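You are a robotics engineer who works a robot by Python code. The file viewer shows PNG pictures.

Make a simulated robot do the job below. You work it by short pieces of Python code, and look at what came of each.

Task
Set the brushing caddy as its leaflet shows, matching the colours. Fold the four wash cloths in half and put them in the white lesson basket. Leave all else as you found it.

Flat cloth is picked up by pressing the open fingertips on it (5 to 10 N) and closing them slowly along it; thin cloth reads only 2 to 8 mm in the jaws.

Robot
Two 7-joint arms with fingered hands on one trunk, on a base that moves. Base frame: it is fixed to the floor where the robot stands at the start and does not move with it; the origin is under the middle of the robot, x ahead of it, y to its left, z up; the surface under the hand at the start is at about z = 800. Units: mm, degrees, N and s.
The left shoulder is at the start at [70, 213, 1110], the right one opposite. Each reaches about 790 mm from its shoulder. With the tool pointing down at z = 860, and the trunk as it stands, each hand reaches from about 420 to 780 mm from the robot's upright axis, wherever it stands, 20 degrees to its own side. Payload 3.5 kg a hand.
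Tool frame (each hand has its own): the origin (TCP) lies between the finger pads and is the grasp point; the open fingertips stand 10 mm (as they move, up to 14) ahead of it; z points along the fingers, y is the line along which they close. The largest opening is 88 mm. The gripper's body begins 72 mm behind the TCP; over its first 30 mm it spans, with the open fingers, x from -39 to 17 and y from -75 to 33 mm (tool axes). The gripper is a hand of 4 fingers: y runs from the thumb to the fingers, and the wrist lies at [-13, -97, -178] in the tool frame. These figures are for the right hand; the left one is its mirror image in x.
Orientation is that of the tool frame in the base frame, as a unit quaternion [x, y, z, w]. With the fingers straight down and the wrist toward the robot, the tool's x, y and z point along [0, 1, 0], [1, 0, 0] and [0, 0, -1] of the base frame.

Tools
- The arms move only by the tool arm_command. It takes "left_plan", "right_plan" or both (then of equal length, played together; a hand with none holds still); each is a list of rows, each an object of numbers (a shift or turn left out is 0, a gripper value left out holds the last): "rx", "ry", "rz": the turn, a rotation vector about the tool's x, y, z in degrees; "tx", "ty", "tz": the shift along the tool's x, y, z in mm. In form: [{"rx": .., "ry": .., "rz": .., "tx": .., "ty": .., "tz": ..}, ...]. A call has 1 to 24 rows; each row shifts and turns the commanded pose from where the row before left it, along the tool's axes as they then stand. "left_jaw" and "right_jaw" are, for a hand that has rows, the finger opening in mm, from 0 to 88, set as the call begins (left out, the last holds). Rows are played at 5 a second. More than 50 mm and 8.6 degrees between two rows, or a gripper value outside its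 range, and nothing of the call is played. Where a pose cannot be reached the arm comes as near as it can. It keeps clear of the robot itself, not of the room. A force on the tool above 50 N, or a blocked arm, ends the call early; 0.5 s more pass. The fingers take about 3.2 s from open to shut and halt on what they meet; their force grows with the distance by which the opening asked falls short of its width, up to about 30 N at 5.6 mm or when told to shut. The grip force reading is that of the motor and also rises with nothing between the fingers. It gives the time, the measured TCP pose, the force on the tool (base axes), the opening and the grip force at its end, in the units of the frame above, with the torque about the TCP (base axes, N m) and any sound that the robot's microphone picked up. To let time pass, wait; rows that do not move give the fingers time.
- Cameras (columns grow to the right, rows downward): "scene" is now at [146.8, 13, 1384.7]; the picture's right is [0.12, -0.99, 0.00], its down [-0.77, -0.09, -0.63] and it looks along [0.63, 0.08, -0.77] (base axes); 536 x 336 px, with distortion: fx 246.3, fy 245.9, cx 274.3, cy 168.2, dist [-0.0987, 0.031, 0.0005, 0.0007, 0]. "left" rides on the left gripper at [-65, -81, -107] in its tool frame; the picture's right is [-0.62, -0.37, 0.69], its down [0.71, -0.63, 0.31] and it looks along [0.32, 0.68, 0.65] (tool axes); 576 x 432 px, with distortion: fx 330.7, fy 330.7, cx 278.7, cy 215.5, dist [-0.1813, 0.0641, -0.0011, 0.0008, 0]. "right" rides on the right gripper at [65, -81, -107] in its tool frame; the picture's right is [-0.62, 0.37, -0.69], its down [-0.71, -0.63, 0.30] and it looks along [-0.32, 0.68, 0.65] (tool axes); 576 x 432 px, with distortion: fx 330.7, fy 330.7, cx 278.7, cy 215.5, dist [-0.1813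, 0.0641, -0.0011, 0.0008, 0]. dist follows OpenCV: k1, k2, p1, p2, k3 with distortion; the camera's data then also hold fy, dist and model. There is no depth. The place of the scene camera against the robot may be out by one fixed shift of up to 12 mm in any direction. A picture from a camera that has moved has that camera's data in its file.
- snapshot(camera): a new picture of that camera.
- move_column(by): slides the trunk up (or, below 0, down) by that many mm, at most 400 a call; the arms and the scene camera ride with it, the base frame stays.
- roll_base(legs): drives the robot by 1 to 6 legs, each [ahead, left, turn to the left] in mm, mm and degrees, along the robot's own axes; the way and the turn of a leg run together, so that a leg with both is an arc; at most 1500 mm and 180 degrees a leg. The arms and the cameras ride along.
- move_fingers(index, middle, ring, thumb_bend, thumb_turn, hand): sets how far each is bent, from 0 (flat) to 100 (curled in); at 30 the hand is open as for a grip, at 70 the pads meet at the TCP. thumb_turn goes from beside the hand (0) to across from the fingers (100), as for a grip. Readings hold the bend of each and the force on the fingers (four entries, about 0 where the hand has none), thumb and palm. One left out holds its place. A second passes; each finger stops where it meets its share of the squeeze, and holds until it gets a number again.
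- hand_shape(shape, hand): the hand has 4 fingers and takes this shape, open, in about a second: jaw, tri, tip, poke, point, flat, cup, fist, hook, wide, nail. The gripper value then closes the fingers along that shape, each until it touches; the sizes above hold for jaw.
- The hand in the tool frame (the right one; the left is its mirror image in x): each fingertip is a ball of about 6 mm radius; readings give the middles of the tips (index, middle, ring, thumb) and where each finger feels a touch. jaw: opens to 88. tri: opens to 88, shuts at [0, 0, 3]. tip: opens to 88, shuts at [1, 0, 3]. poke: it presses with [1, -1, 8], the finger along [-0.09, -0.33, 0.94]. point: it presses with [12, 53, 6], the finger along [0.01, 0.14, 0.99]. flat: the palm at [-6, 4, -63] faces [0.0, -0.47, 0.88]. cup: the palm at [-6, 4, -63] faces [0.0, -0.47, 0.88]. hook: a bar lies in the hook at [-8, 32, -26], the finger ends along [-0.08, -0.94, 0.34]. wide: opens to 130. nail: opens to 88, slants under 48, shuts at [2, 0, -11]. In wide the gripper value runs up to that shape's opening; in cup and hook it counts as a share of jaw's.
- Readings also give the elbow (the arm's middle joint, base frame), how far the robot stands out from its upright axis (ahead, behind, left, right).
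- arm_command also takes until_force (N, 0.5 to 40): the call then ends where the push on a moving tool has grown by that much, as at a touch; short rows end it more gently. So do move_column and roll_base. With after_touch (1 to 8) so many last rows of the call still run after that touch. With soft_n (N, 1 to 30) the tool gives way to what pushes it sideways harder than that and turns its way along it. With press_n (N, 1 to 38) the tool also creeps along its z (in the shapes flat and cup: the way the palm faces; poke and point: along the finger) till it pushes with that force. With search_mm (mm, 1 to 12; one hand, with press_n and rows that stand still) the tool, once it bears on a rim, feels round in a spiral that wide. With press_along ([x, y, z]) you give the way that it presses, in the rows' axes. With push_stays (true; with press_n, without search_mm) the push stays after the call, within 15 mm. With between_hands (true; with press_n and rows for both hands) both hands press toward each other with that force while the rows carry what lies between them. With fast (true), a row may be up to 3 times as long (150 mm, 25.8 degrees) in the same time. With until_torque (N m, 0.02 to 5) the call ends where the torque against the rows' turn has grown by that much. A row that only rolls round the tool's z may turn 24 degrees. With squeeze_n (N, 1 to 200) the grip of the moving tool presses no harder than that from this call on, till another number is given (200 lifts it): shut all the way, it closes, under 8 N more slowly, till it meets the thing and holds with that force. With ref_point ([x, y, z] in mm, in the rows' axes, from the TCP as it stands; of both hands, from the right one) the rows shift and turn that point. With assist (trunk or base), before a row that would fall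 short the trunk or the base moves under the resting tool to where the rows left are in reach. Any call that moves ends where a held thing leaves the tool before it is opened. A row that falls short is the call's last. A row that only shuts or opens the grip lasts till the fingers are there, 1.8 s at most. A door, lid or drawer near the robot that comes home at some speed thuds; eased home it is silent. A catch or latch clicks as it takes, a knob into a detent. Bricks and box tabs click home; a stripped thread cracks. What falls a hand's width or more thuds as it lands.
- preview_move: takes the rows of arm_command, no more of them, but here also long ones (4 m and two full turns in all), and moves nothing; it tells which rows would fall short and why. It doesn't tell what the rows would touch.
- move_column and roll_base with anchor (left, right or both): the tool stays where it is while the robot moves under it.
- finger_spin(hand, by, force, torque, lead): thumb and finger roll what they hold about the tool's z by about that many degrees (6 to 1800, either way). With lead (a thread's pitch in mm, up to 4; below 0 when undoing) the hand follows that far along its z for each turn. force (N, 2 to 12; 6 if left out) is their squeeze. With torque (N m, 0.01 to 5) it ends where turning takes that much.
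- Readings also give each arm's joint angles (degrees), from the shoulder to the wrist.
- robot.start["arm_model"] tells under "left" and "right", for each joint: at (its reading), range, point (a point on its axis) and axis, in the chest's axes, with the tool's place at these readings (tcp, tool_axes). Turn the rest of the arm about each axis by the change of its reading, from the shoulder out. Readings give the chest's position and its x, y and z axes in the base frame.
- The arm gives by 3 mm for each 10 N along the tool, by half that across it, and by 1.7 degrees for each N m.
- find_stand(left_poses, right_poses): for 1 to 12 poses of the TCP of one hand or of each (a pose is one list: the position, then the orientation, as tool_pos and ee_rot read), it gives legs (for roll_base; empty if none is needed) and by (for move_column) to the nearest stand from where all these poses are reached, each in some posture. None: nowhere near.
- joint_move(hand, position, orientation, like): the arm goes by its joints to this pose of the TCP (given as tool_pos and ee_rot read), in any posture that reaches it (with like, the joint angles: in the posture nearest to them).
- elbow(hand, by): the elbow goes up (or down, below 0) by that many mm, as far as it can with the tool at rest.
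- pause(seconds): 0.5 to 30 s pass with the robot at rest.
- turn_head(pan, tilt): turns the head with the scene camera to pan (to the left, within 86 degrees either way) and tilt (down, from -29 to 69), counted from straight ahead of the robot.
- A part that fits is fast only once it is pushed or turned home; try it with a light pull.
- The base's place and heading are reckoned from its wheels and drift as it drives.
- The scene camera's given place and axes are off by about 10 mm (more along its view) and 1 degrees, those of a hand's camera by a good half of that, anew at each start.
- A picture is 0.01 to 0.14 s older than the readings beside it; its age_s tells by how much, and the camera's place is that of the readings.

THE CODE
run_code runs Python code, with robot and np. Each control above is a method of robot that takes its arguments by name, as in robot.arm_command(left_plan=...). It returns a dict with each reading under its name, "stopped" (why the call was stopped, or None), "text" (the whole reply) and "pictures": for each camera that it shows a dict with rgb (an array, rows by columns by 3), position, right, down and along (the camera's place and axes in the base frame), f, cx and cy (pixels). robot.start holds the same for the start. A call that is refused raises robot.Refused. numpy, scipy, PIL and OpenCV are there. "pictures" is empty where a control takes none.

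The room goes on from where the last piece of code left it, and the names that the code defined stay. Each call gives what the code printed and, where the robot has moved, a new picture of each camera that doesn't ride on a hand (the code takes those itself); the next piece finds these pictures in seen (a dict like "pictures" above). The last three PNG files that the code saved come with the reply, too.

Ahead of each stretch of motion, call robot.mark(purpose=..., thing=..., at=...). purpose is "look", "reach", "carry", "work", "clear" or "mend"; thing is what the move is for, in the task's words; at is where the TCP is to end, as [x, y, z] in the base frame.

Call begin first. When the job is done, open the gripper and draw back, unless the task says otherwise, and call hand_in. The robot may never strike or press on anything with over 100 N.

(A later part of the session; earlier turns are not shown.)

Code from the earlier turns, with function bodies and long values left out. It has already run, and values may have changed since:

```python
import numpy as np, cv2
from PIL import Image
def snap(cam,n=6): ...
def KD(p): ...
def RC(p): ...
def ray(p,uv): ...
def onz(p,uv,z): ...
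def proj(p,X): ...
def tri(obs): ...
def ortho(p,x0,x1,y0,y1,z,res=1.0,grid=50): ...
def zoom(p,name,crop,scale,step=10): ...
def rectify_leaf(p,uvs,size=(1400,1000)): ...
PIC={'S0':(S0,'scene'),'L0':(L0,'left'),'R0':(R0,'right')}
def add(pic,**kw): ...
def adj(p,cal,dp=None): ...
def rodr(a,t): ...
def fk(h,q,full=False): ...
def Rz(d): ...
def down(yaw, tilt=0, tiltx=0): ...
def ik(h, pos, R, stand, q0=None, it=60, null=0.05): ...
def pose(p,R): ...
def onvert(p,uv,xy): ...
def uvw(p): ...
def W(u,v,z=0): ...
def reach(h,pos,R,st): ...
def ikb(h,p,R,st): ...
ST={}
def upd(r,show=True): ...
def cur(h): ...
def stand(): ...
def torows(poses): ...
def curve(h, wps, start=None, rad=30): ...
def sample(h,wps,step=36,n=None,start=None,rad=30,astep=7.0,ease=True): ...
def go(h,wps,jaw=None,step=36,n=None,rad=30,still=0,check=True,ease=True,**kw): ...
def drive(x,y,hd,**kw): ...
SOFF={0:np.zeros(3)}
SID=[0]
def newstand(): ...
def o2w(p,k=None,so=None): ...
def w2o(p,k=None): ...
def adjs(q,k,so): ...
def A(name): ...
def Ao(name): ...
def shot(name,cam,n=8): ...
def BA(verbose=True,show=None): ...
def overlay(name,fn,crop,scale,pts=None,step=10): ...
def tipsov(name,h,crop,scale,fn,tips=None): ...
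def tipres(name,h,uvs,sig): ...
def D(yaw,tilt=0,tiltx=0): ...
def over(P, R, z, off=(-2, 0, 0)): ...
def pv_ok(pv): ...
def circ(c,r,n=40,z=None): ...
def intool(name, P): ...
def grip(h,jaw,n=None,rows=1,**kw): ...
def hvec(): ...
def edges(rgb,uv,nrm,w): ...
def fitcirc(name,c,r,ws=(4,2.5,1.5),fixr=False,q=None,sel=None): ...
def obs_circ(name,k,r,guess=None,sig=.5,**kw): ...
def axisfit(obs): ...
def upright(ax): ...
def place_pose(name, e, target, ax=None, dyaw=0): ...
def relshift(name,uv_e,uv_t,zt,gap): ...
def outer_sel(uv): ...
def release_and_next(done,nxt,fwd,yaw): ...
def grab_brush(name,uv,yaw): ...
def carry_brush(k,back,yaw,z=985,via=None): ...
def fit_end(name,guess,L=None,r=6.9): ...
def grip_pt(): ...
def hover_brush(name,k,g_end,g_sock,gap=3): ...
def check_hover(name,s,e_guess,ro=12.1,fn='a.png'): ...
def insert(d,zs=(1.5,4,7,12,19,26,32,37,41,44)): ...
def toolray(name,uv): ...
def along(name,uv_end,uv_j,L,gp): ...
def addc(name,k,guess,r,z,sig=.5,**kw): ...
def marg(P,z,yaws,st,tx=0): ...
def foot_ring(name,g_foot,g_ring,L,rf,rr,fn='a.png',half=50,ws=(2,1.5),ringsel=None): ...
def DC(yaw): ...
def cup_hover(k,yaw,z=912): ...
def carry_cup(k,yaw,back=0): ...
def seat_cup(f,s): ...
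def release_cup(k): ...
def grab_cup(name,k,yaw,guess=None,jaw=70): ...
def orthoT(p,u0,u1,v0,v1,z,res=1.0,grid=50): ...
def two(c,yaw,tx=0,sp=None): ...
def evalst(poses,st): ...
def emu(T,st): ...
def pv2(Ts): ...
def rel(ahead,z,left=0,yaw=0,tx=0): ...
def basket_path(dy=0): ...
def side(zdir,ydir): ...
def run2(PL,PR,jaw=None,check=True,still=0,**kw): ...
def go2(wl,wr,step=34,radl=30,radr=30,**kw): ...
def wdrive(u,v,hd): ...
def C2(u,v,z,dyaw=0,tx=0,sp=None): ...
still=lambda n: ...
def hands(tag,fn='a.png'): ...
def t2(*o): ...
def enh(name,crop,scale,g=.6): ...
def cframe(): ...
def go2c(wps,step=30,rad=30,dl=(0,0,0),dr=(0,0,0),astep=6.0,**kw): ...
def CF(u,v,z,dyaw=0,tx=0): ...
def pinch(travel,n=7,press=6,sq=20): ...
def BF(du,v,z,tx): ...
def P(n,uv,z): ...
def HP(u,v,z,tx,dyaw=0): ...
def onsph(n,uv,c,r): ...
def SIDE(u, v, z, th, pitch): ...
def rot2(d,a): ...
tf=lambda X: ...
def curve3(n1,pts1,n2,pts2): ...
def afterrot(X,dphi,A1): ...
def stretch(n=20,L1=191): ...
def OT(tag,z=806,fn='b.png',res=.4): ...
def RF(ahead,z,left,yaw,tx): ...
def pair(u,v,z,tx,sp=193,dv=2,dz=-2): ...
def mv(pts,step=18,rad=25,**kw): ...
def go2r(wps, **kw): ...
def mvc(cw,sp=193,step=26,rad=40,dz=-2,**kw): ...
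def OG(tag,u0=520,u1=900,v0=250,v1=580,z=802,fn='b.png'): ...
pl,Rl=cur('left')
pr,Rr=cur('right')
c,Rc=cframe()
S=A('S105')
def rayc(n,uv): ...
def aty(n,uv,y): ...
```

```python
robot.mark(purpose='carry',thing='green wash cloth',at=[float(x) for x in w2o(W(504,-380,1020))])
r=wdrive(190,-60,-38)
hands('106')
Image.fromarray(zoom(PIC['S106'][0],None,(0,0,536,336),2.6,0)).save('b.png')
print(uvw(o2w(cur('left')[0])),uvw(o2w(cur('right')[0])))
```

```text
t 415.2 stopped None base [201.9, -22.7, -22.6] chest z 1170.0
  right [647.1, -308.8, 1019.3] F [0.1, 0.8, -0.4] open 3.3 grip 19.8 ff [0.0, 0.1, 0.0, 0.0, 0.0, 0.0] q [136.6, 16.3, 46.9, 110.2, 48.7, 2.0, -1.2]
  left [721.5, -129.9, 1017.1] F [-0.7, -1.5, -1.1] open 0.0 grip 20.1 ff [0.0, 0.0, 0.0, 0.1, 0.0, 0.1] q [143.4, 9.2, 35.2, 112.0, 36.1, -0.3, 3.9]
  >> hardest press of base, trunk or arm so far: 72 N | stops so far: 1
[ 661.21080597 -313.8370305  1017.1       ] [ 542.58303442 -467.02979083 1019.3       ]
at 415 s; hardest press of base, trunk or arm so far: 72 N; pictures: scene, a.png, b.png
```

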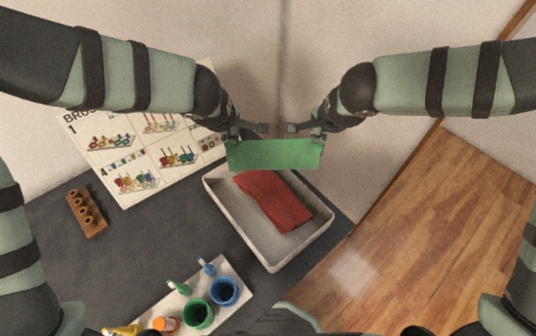

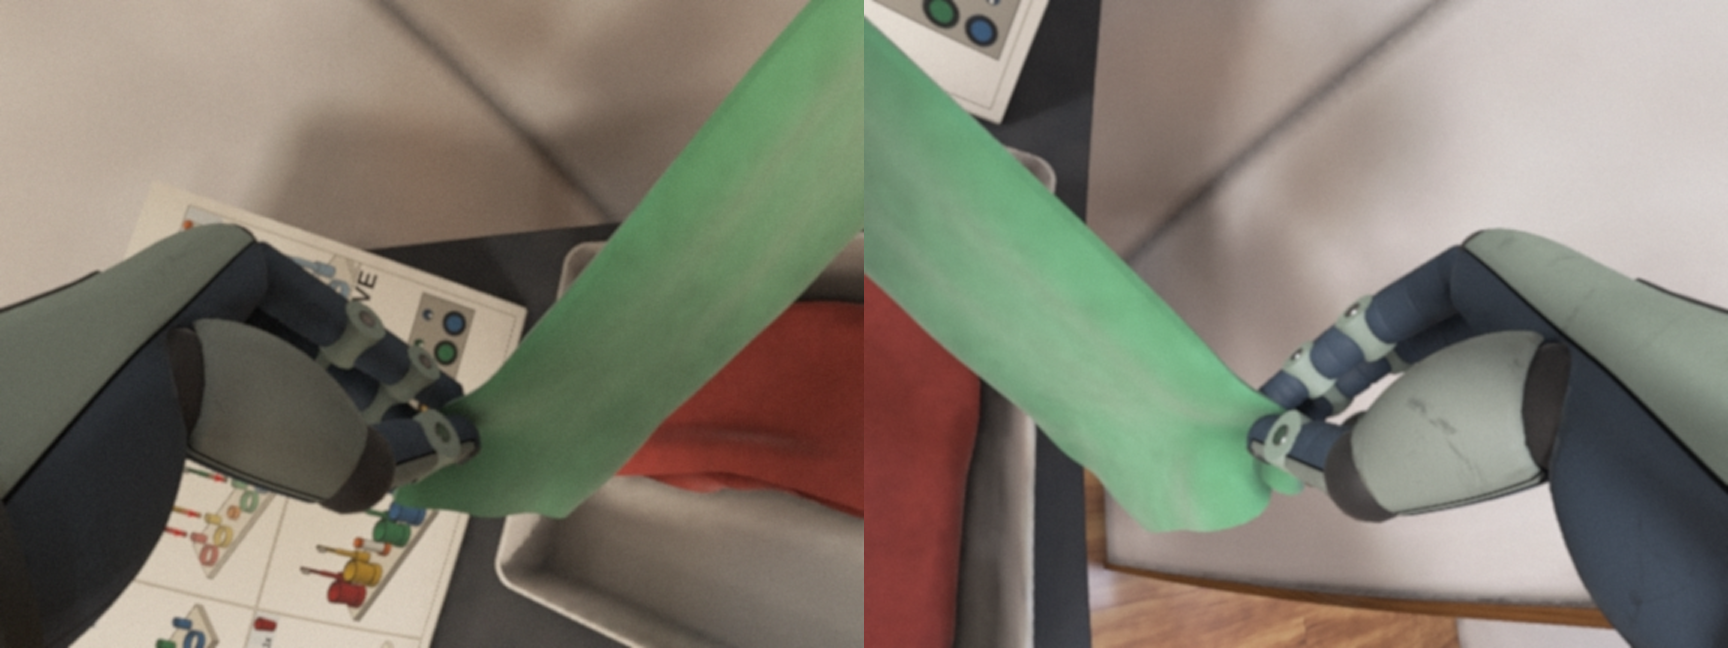

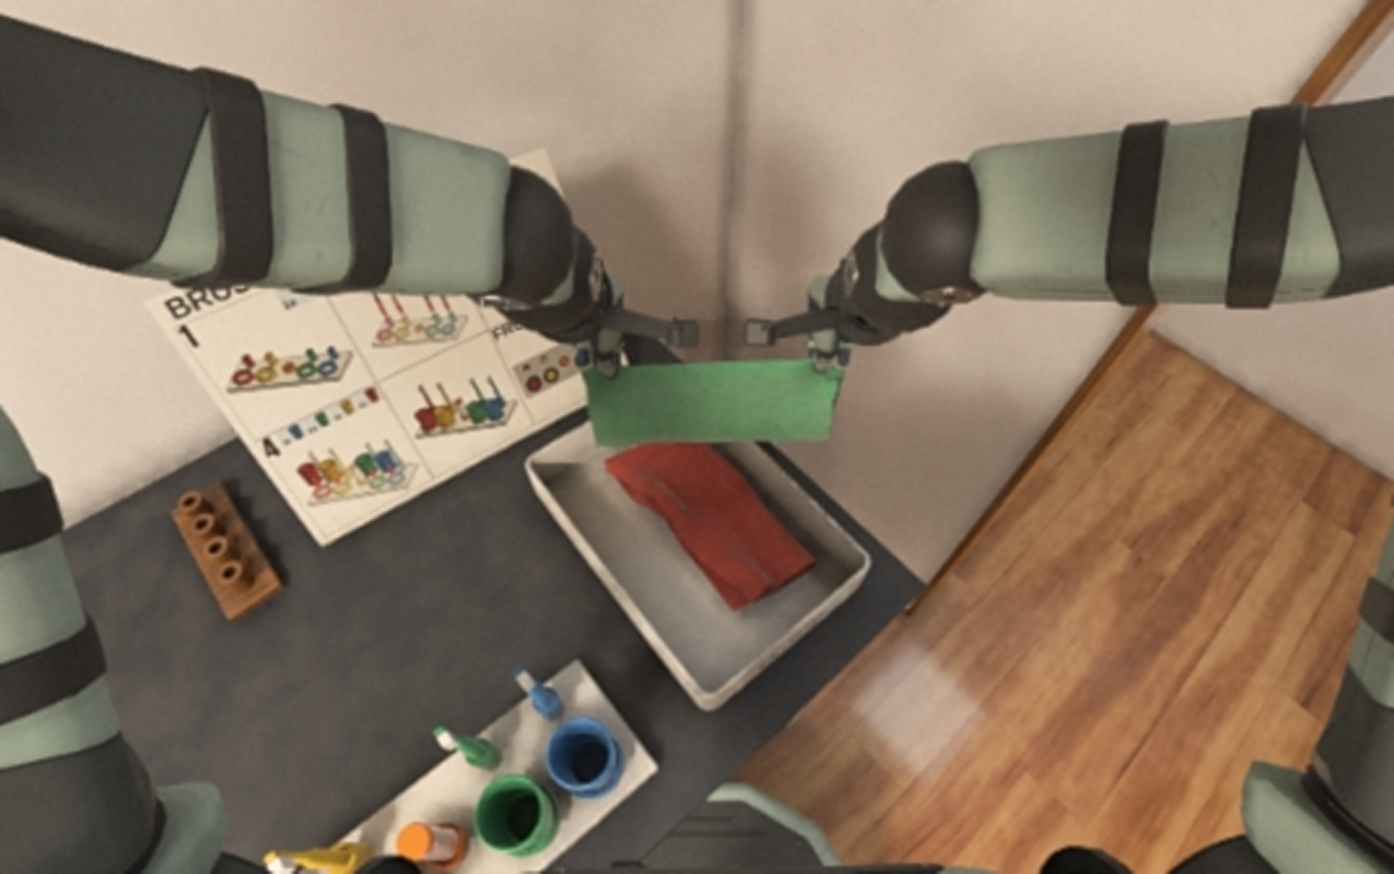

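```python
for uv in [(1150,335),(1040,470),(930,600)]: print('wall',P('S106',(uv[0]/2.6,uv[1]/2.6),0))
print('wall R',P('R106',((1108-864)/1.5,568/1.5),0),P('R106',((1600-864)/1.5,628/1.5),0))
Image.fromarray(np.hstack([orthoT(A(k+'106'),370,750,-510,-210,855,0.5) for k in 'LRS'])).save('a.png')
print(np.round(uvw(o2w(np.array(ST['right_elbow'])))),np.round(uvw(o2w(np.array(ST['left_elbow'])))))
```

```text
wall [  509. -2205.     0.]
wall [  432. -1444.     0.]
wall [ 379. -914.    0.]
wall R [ 377. -855.    0.] [ -555. -4069.     0.]
[ 243. -465. 1367.] [ 545.  -43. 1392.]
at 415 s; hardest press of base, trunk or arm so far: 72 N; pictures: a.png
```

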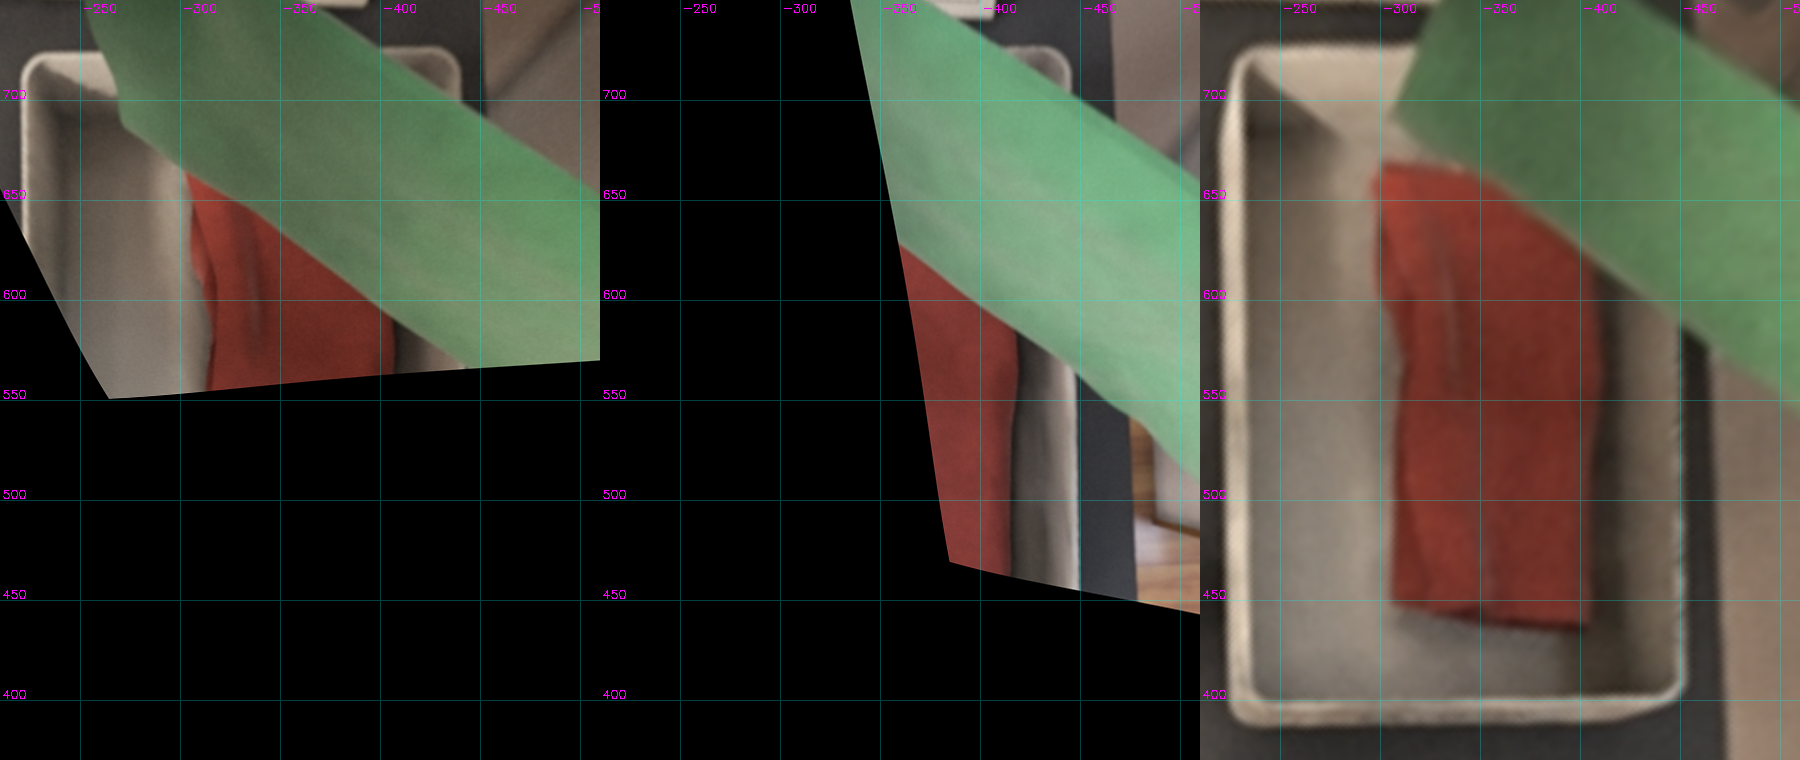

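```python
path1=[HP(561,-484,992,0),HP(561,-484,938,0),HP(561,-400,905,2)]
mvc(path1,step=24,rad=22,check='only')
mvc([HP(561,-484,992,0),HP(561,-484,938,0),HP(561,-400,905,2),HP(561,-345,862,4),HP(561,-287,835,4)],step=34,rad=22,check='only')
mvc([HP(561,-484,992,0),HP(561,-484,938,0),HP(561,-400,905,0),HP(561,-345,862,0),HP(561,-287,835,0)],step=34,rad=22,check='only')
```

```text
16 every row is in reach
left fingertips at the last pose, as now bent (base frame): [[735.0, -216.0, 902.0], [749.0, -209.0, 902.0], [763.0, -209.0, 903.0], [736.0, -202.0, 902.0]]
right fingertips at the last pose, as now bent (base frame): [[558.0, -274.0, 902.0], [547.0, -276.0, 902.0], [532.0, -275.0, 906.0], [552.0, -263.0, 905.0]]
18 right hand would fall short: row 18 (row 18: the arm would meet the robot's body; short by 11.0 mm and 0.0 degrees; another posture of the arm reaches the last pose; with assist the robot looks for a place from which the rows are in reach)
left fingertips at the last pose, as now bent (base frame): [[706.0, -107.0, 832.0], [720.0, -100.0, 832.0], [733.0, -100.0, 833.0], [706.0, -93.0, 833.0]]
right fingertips at the last pose, as now bent (base frame): [[529.0, -165.0, 832.0], [518.0, -167.0, 833.0], [503.0, -166.0, 836.0], [523.0, -154.0, 835.0]]
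18 right hand would fall short: row 17, 18 (row 17: the arm would meet the robot's body; short by 26.0 mm and 0.0 degrees; the last pose is in reach with the trunk moved by -250.0 mm; with assist the robot looks for a place from which the rows are in reach)
left fingertips at the last pose, as now bent (base frame): [[706.0, -107.0, 832.0], [720.0, -100.0, 832.0], [733.0, -99.0, 833.0], [706.0, -93.0, 832.0]]
right fingertips at the last pose, as now bent (base frame): [[529.0, -165.0, 833.0], [518.0, -167.0, 833.0], [503.0, -166.0, 836.0], [523.0, -154.0, 835.0]]
at 416 s; hardest press of base, trunk or arm so far: 72 N; pictures: scene
```

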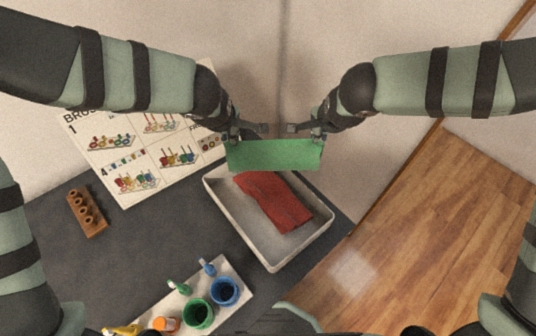

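```python
import io,contextlib
def pv(cw,**kw):
    f=io.StringIO()
    with contextlib.redirect_stdout(f): mvc(cw,check='only',**kw)
    return f.getvalue().split('\n')[0][:230]
for du,dv,tx,ve in [(0,0,6,-290),(0,0,8,-290),(0,0,5,-300),(5,0,5,-295),(0,-30,2,-287),(0,-50,0,-287),(30,-30,0,-287),(40,-40,-5,-287),(20,-60,-5,-287),(50,-60,-10,-287)]:
    cw=[HP(561+du,-484+dv,992,0),HP(561+du,-484+dv,938,0),HP(561+du,-400+dv,905,tx/2),HP(561+du,-345+dv,862,tx),HP(561+du,ve+dv,835,tx)]
    print(du,dv,tx,ve,pv(cw,step=34,rad=22))
```

```text
0 0 6 -290 18 every row is in reach
0 0 8 -290 18 every row is in reach
0 0 5 -300 18 every row is in reach
5 0 5 -295 18 every row is in reach
0 -30 2 -287 18 every row is in reach
0 -50 0 -287 18 every row is in reach
30 -30 0 -287 18 right hand would fall short: row 18 (row 18: the arm would meet the robot's body; short by 10.0 mm and 0.0 degrees; the last pose is in reach with the trunk moved by 100.0 mm; with assist the robot looks for a place from which 
40 -40 -5 -287 18 right hand would fall short: row 16, 17, 18 (row 16: the arm would meet the robot's body; short by 8.0 mm and 0.0 degrees; the last pose is in reach with the trunk moved by 100.0 mm; with assist the robot looks for a place from
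20 -60 -5 -287 18 right hand would fall short: row 18 (row 18: the arm would meet the robot's body; short by 9.0 mm and 0.0 degrees; the last pose is in reach with the trunk moved by 100.0 mm; with assist the robot looks for a place from which t
50 -60 -10 -287 18 left hand would fall short: row 9, 10 (row 9: the arm is stretched; short by 5.0 mm and 1.0 degrees; another posture of the arm reaches the last pose; with assist the robot looks for a place from which the rows are in reach)
at 416 s; hardest press of base, trunk or arm so far: 72 N; pictures: scene
```

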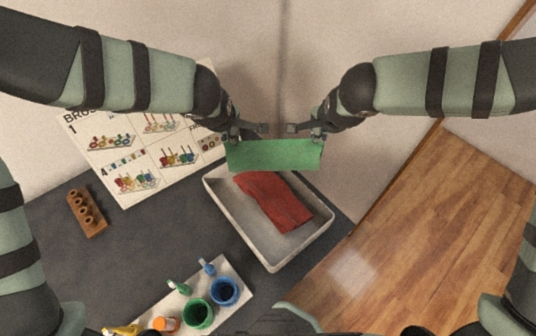

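```python
robot.mark(purpose='carry',thing='green wash cloth',at=[float(x) for x in HP(561,-395,900,3)[0]])
r=mvc([HP(561,-484,992,0),HP(561,-484,936,0),HP(561,-395,900,3)],step=22,rad=22)
hands('107')
Image.fromarray(zoom(PIC['S107'][0],None,(170,100,400,300),5,10)).save('b.png')
```

```text
t 419.7 stopped None base [202.0, -22.9, -22.6] chest z 1169.4
  right [553.5, -261.5, 900.7] F [2.4, 0.1, -0.2] open 2.9 grip 20.3 ff [0.1, 0.1, 0.0, 0.1, 0.0, 0.0] q [123.8, -10.1, 48.5, 115.5, 69.0, -5.9, 75.7]
  left [738.6, -210.8, 898.3] F [-2.5, -1.3, -1.0] open 0.0 grip 19.1 ff [0.1, 0.0, 0.1, 0.1, 0.1, 0.0] q [117.8, 6.3, 26.3, 86.0, 0.5, -11.4, -50.0]
  >> left joints allow a turn about the tool's z of: [70.0, -90.0] | right joints allow a turn about the tool's z of: [150.0, -250.0] | hardest press of base, trunk or arm so far: 72 N | stops so far: 1
  rows 17 miss [-0.5 -1.6 -0.7] [ 0.6 -1.7 -0.3] elbows [608.1, 60.0, 1284.3] [441.9, -274.2, 1312.8]
at 420 s; hardest press of base, trunk or arm so far: 72 N; pictures: scene, a.png, b.png
```

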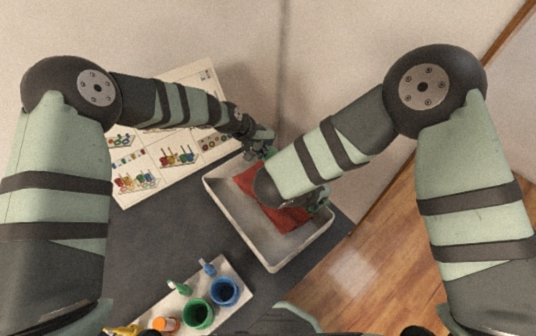

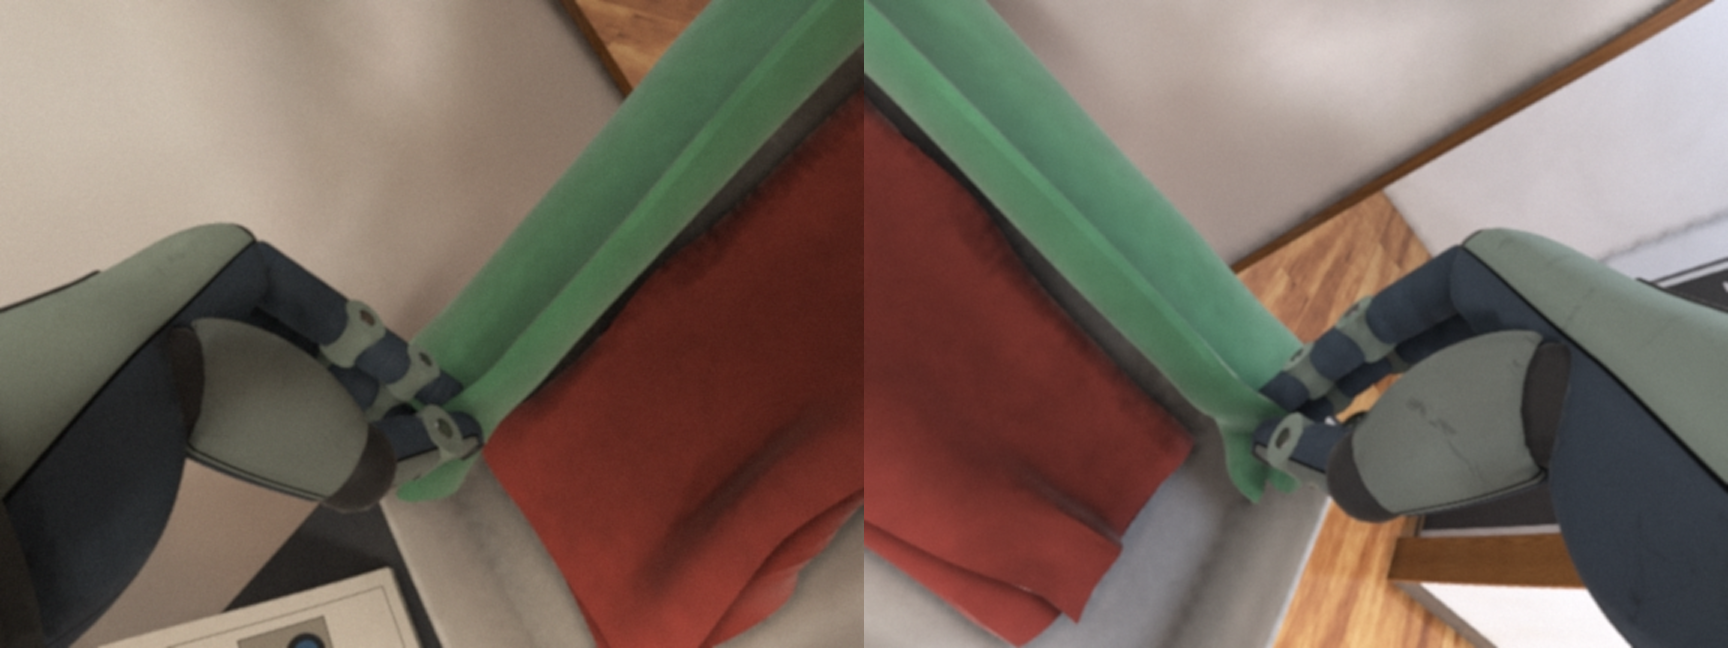

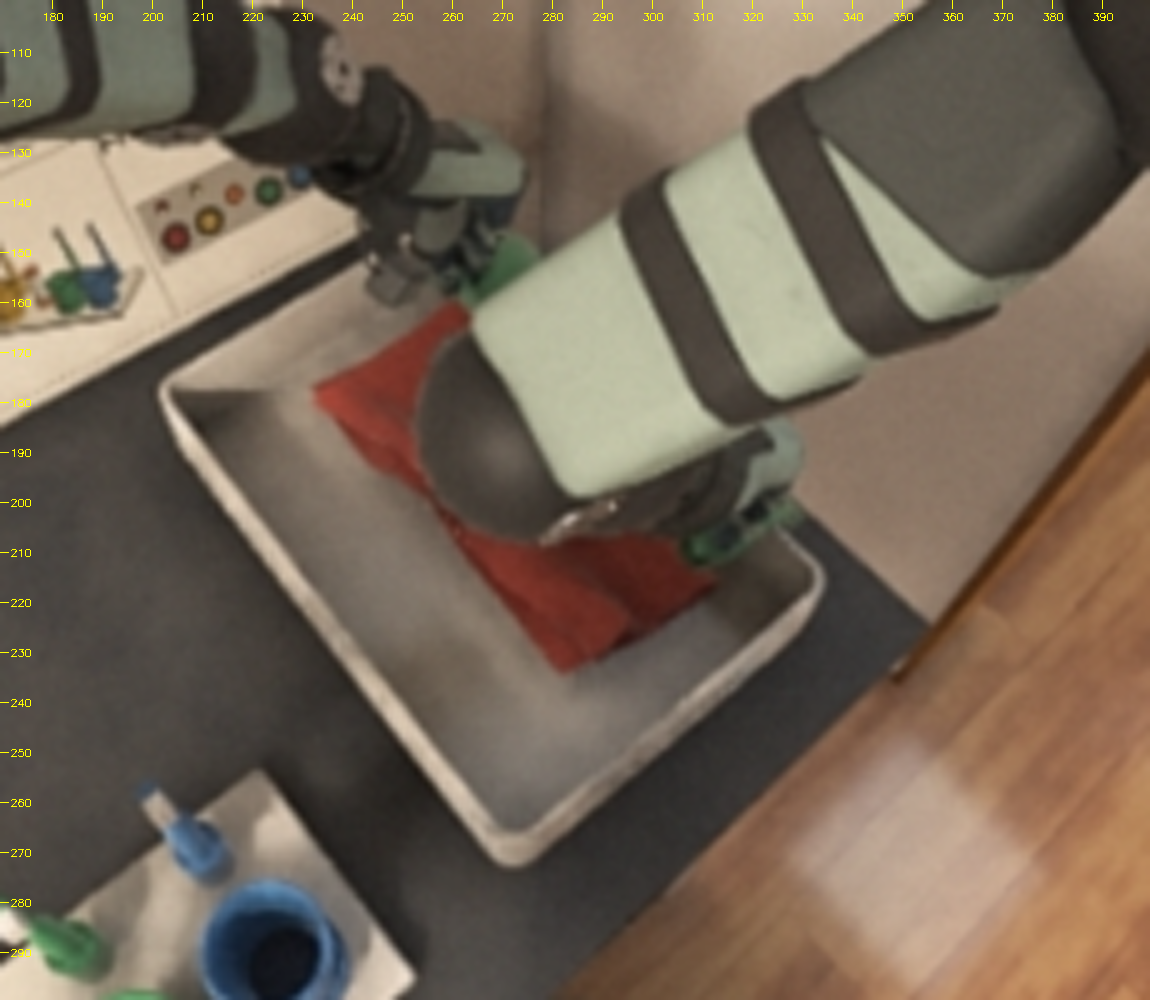

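```python
robot.mark(purpose='carry',thing='green wash cloth',at=[float(x) for x in HP(561,-308,850,6)[0]])
r=mvc([HP(561,-350,874,5),HP(561,-308,850,6)],step=13,rad=22)
hands('108');OT('108',815)
```

```text
t 422.4 stopped None base [202.0, -22.9, -22.6] chest z 1170.1
  right [530.9, -175.4, 851.7] F [3.8, 0.7, 0.2] open 2.9 grip 20.2 ff [0.1, 0.0, 0.0, 0.1, 0.0, 0.0] q [114.0, -21.2, 53.9, 110.0, 72.0, -5.9, 85.2]
  left [716.3, -124.8, 849.8] F [-4.0, -1.9, -1.0] open 0.0 grip 19.9 ff [0.1, 0.0, 0.0, 0.0, 0.0, 0.0] q [117.5, 14.3, 20.1, 99.1, -1.8, -3.1, -58.9]
  >> left joints allow a turn about the tool's z of: [130.0, -120.0] | right joints allow a turn about the tool's z of: [140.0, -70.0] | hardest press of base, trunk or arm so far: 72 N | stops so far: 1
  rows 10 miss [-0.1  0.3  0.8] [0.8 0.4 0.7] elbows [621.0, 102.1, 1279.9] [464.9, -224.2, 1264.0]
at 422 s; hardest press of base, trunk or arm so far: 72 N; pictures: scene, a.png, b.png
```

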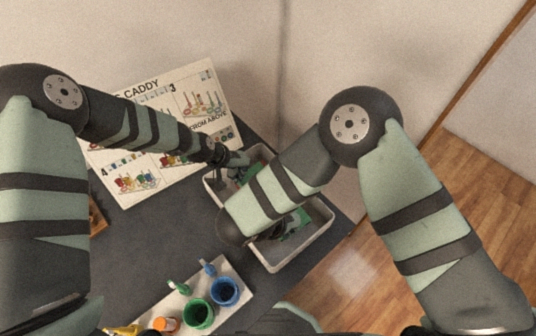

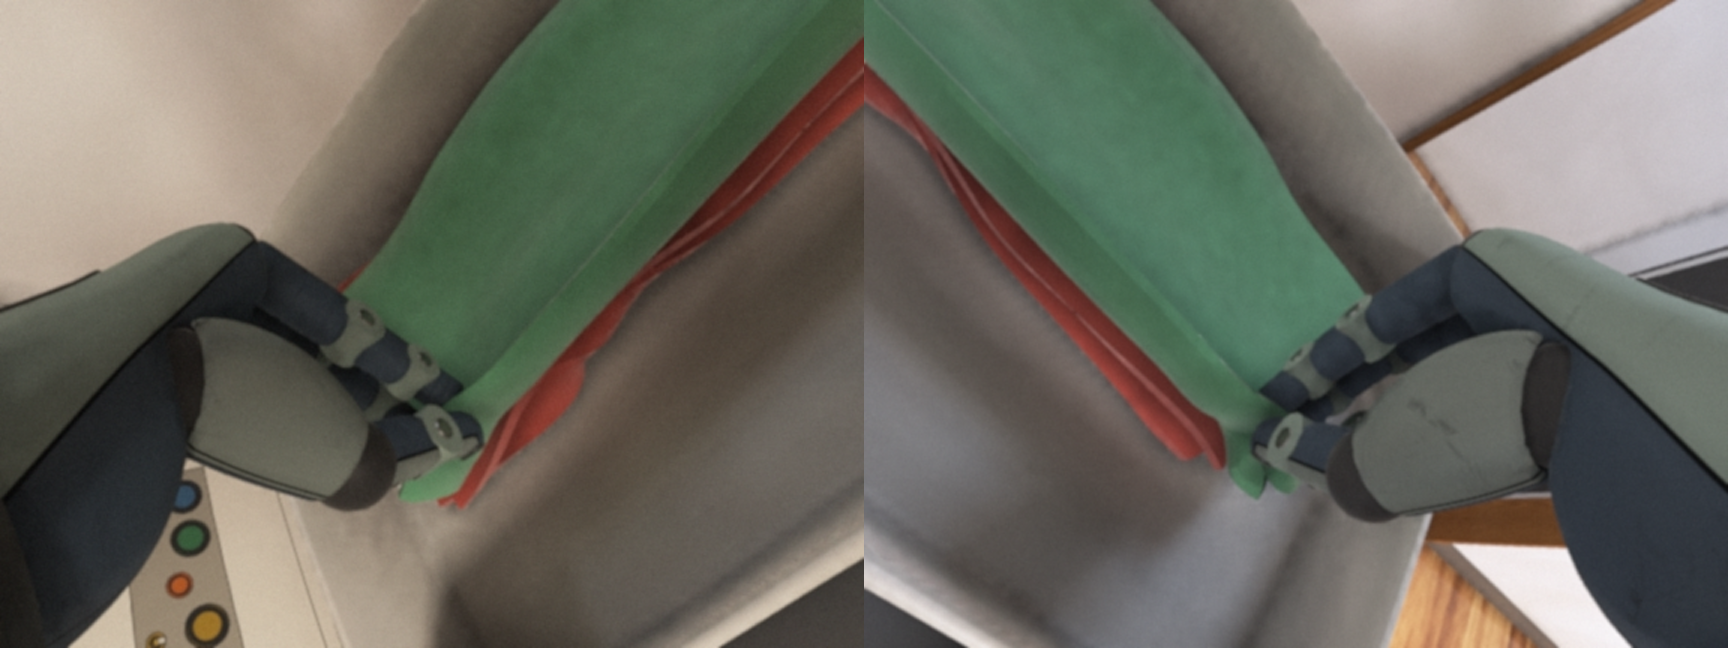

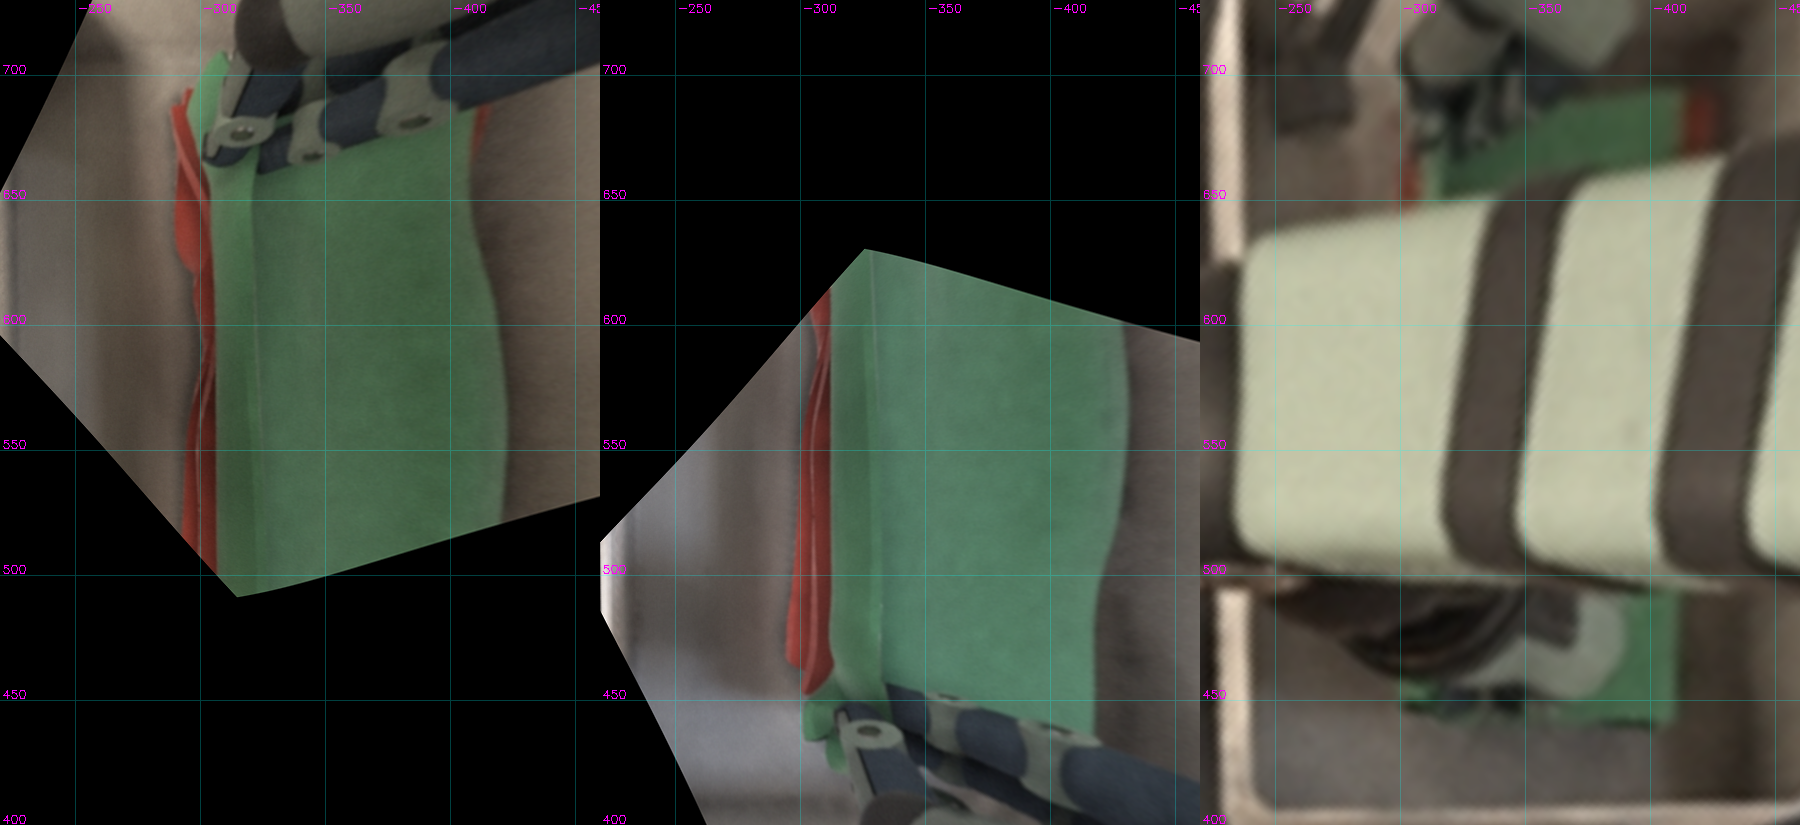

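```python
robot.mark(purpose='carry',thing='green wash cloth',at=[float(x) for x in HP(561,-291,836,6)[0]])
r=mvc([HP(561,-291,836,6)],step=8,sp=190.5)
robot.mark(purpose='clear',thing='green wash cloth',at=[float(x) for x in HP(561,-291,880,6)[0]])
r=upd(robot.arm_command(left_plan=still(1),right_plan=still(1),left_jaw=28,right_jaw=28))
hands('109');OT('109',815)
```

```text
t 423.8 stopped None base [202.0, -22.8, -22.6] chest z 1170.8
  right [526.3, -158.5, 837.1] F [2.7, 0.4, 0.6] open 2.9 grip 19.9 ff [0.0, 0.0, 0.1, 0.1, 0.1, 0.1] q [107.3, -22.4, 56.4, 106.2, 78.3, -3.5, 85.6]
  left [711.1, -109.3, 834.5] F [-2.6, -1.6, -0.4] open 0.0 grip 20.3 ff [0.0, 0.0, 0.0, 0.0, 0.0, 0.1] q [116.1, 15.9, 18.6, 100.8, -3.1, -0.5, -60.7]
  >> left joints allow a turn about the tool's z of: [140.0, -130.0] | right joints allow a turn about the tool's z of: [140.0, -70.0] | hardest press of base, trunk or arm so far: 72 N | stops so far: 1
  rows 5 miss [ 0.4 -0.2 -0.5] [-0.6  0.6  0.1] elbows [625.0, 110.0, 1272.0] [473.1, -220.0, 1233.9]
t 425.6 stopped None base [202.0, -22.8, -22.6] chest z 1170.8
  right [525.3, -160.0, 837.3] F [0.2, -0.2, 0.2] open 28.1 grip 0.1 ff [0.1, 0.0, 0.1, 0.0, 0.0, 0.0] q [107.4, -22.1, 56.4, 107.1, 78.2, -3.0, 86.3]
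  left [712.4, -108.9, 834.7] F [-0.1, -0.5, -0.7] open 29.1 grip 0.0 ff [0.0, 0.0, 0.0, 0.0, 0.1, 0.0] q [116.1, 15.9, 18.5, 100.6, -3.2, -0.6, -60.8]
  >> left joints allow a turn about the tool's z of: [140.0, -130.0] | right joints allow a turn about the tool's z of: [140.0, -70.0] | hardest press of base, trunk or arm so far: 72 N | stops so far: 1
at 426 s; hardest press of base, trunk or arm so far: 72 N; pictures: scene, a.png, b.png
```

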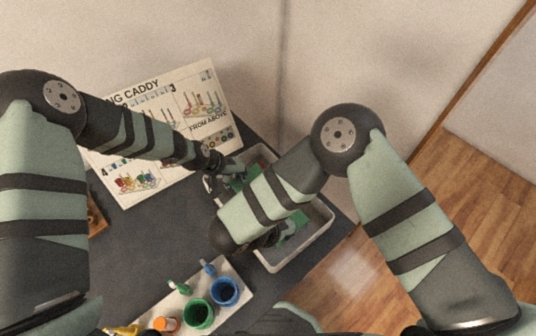

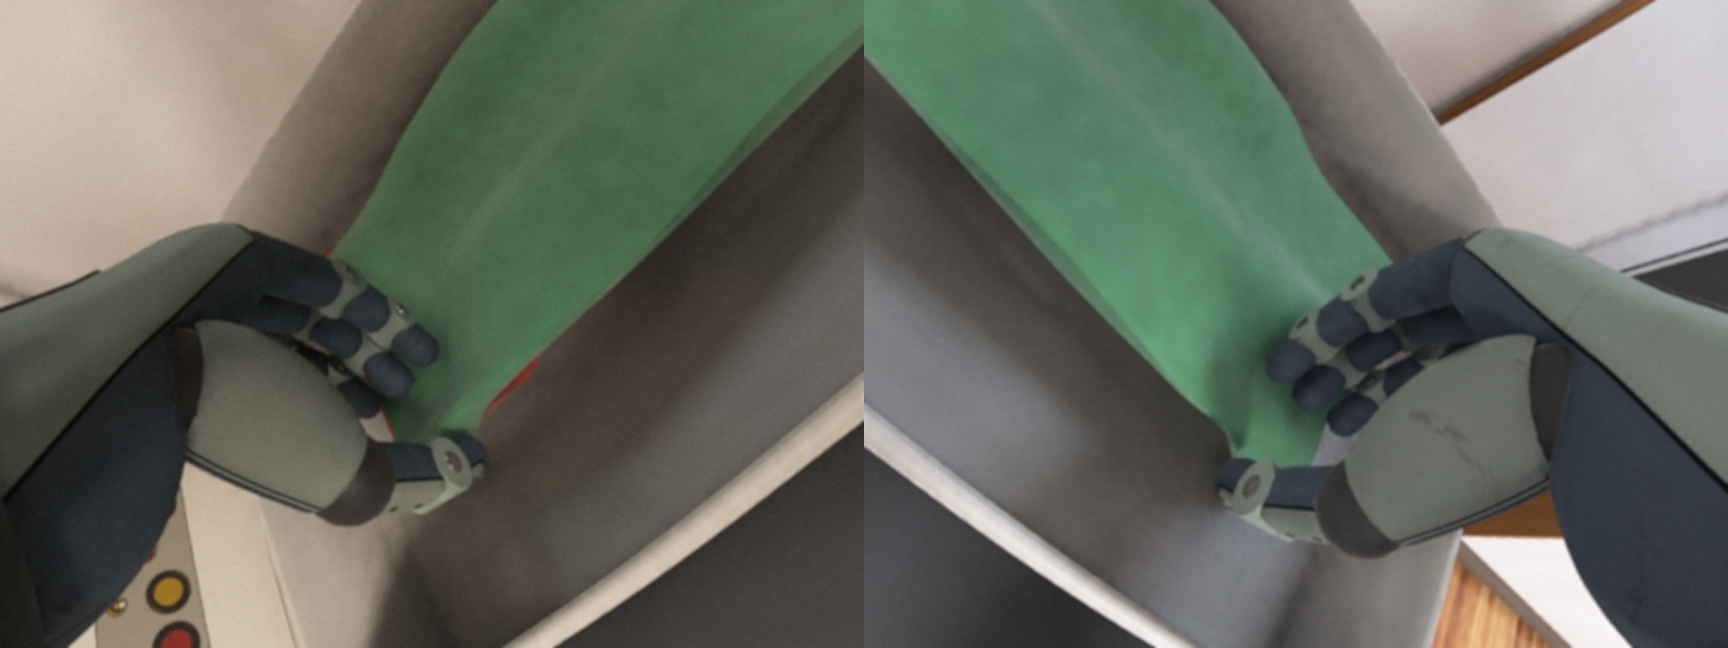

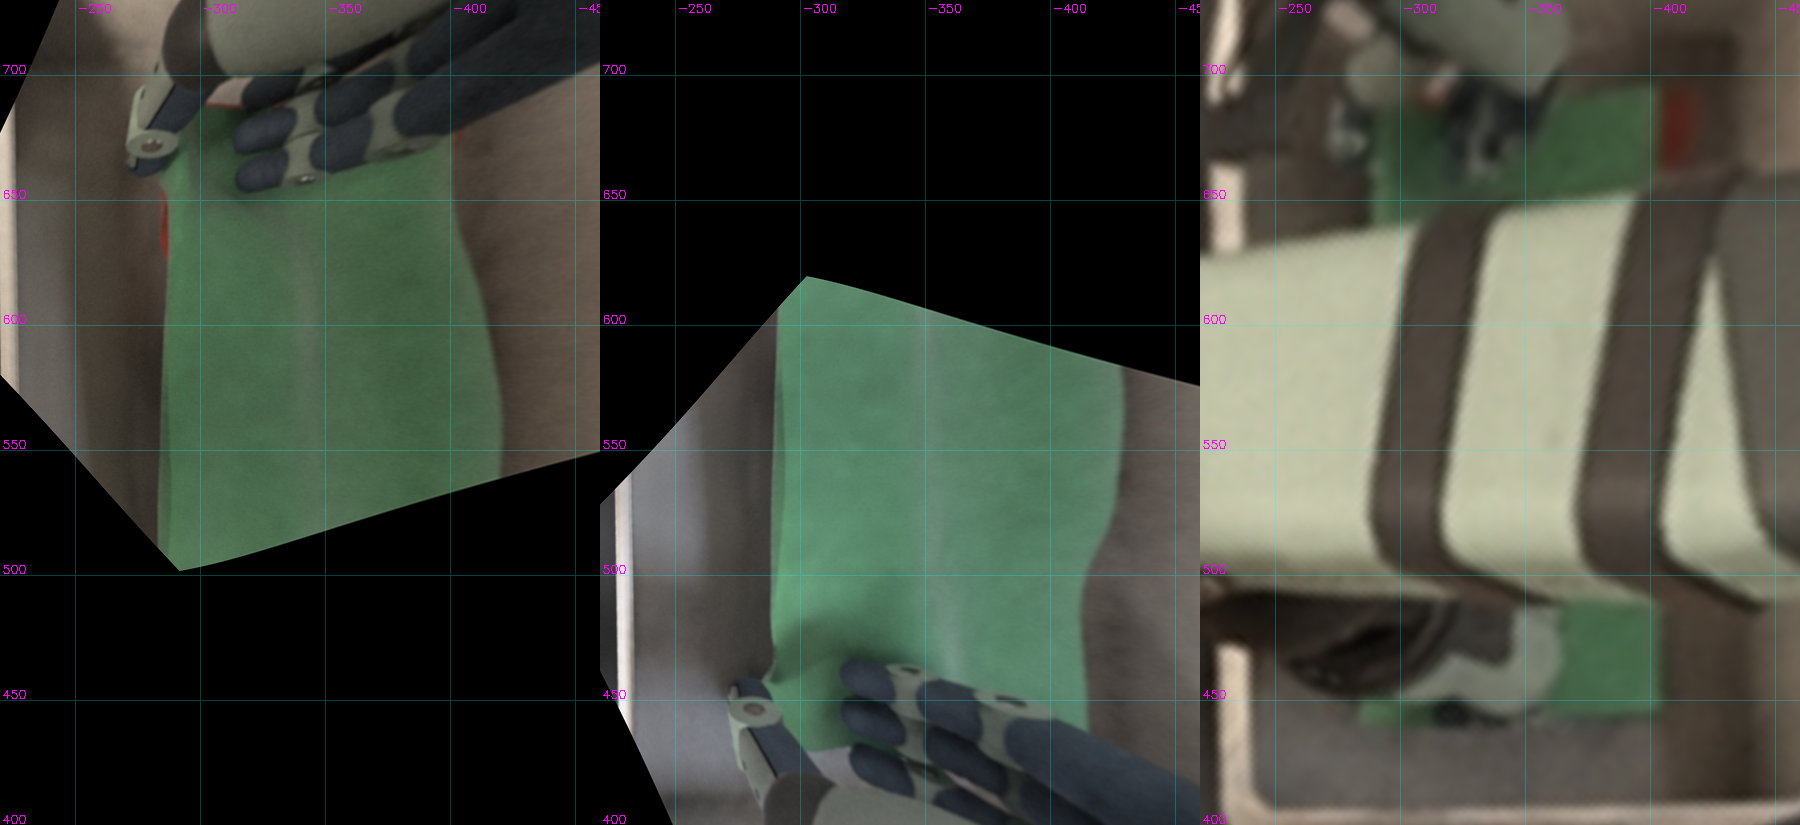

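```python
Image.fromarray(np.hstack([enh('L109',(220,190,400,360),5,.8),enh('R109',(180,190,360,360),5,.8)])).save('a.png')
print(ST['left_fingertips'],ST['right_fingertips'])
for h in('left','right'):
    p,R=cur(h);print(h,uvw(o2w(p)).round(1))
```

```text
[[-5.4, 20.4, 3.8], [9.0, 20.5, 2.5], [22.6, 19.6, 0.2], [-0.2, -20.1, 1.9]] [[4.8, 18.8, 3.3], [-9.2, 20.0, 2.9], [-24.0, 20.1, -0.4], [-0.4, -21.0, 2.3]]
left [ 657.9 -291.2  834.7]
right [ 464.  -291.5  837.3]
at 426 s; hardest press of base, trunk or arm so far: 72 N; pictures: a.png
```

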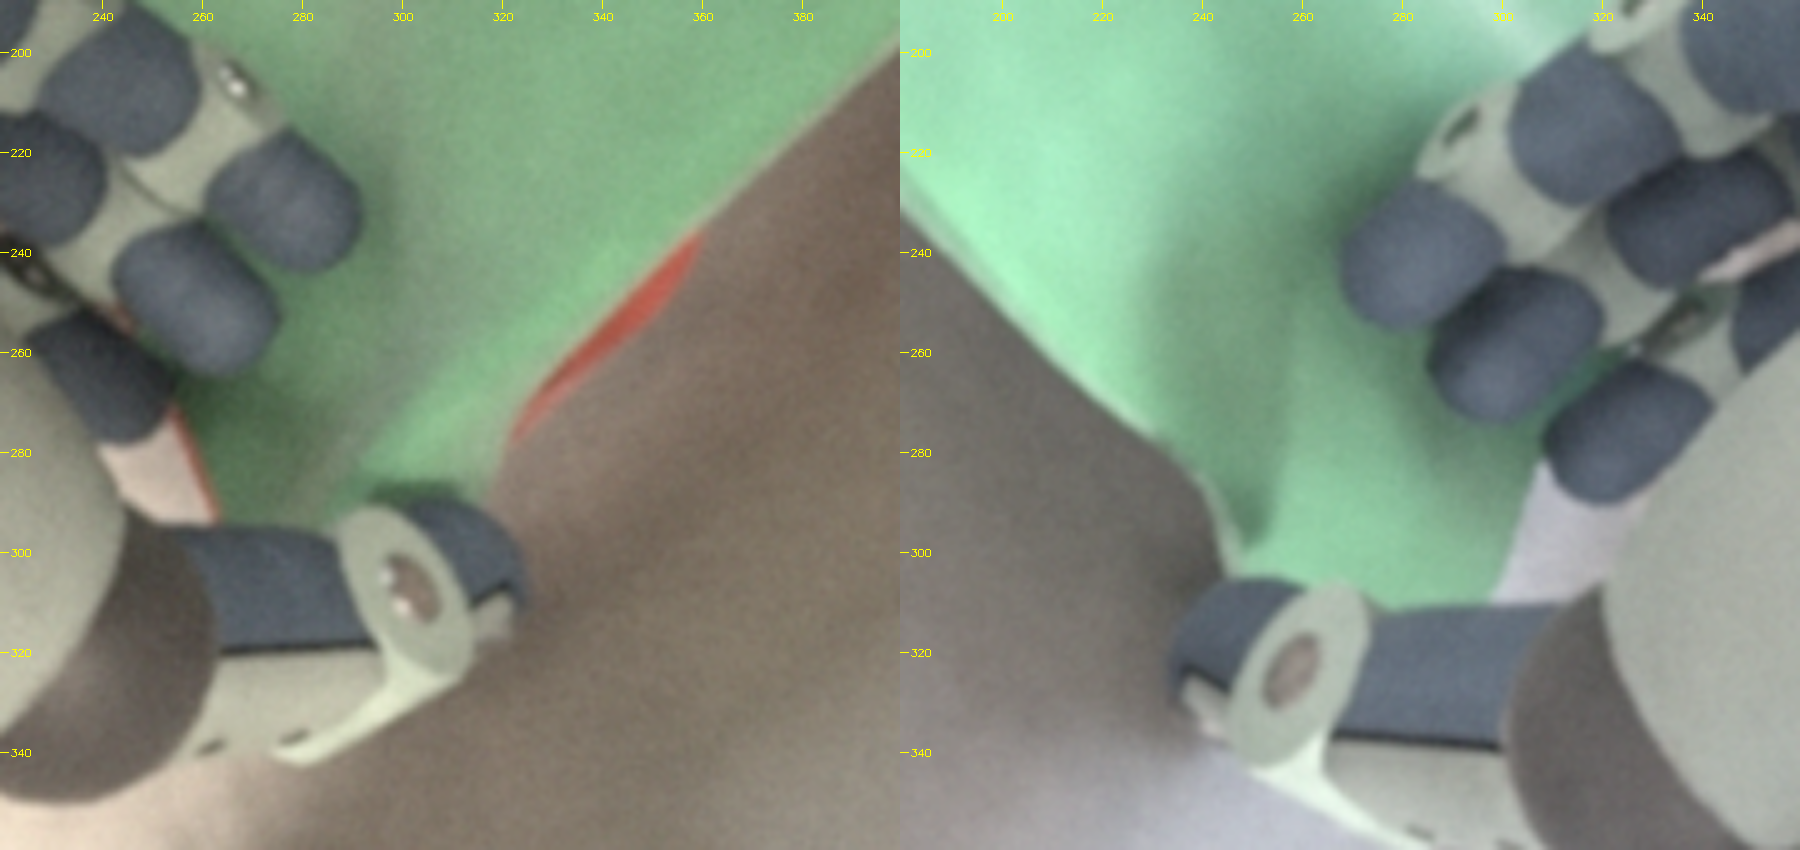

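```python
robot.mark(purpose='clear',thing='green wash cloth',at=[float(x) for x in HP(561,-325,945,6)[0]])
cw=[HP(561,-285,841,7),HP(561,-287,875,7),HP(561,-325,945,6)]
print(pv(cw,step=16,rad=6))
r=mvc(cw,step=16,rad=6,sp=193,dz=0)
hands('110');OT('110',820)
```

```text
9 every row is in reach
t 427.9 stopped None base [202.0, -22.9, -22.6] chest z 1170.3
  right [534.6, -192.3, 944.9] F [0.4, -0.5, 0.1] open 28.2 grip 0.1 ff [0.1, 0.1, 0.0, 0.1, 0.0, 0.0] q [131.2, -13.4, 60.6, 117.2, 70.6, -17.6, 80.8]
  left [720.4, -141.7, 945.5] F [-0.2, -0.4, -0.9] open 29.1 grip 0.0 ff [0.1, 0.0, 0.0, 0.0, 0.1, 0.0] q [131.2, 13.6, 22.7, 101.2, 2.4, -13.1, -52.0]
  >> left joints allow a turn about the tool's z of: [160.0, -100.0] | right joints allow a turn about the tool's z of: [140.0, -250.0] | hardest press of base, trunk or arm so far: 72 N | stops so far: 1
  rows 9 miss [-0.4 -0.1  0.5] [ 0.  -0.1 -0.1] elbows [588.0, 109.9, 1341.1] [423.8, -245.2, 1344.9]
at 428 s; hardest press of base, trunk or arm so far: 72 N; pictures: scene, a.png, b.png
```

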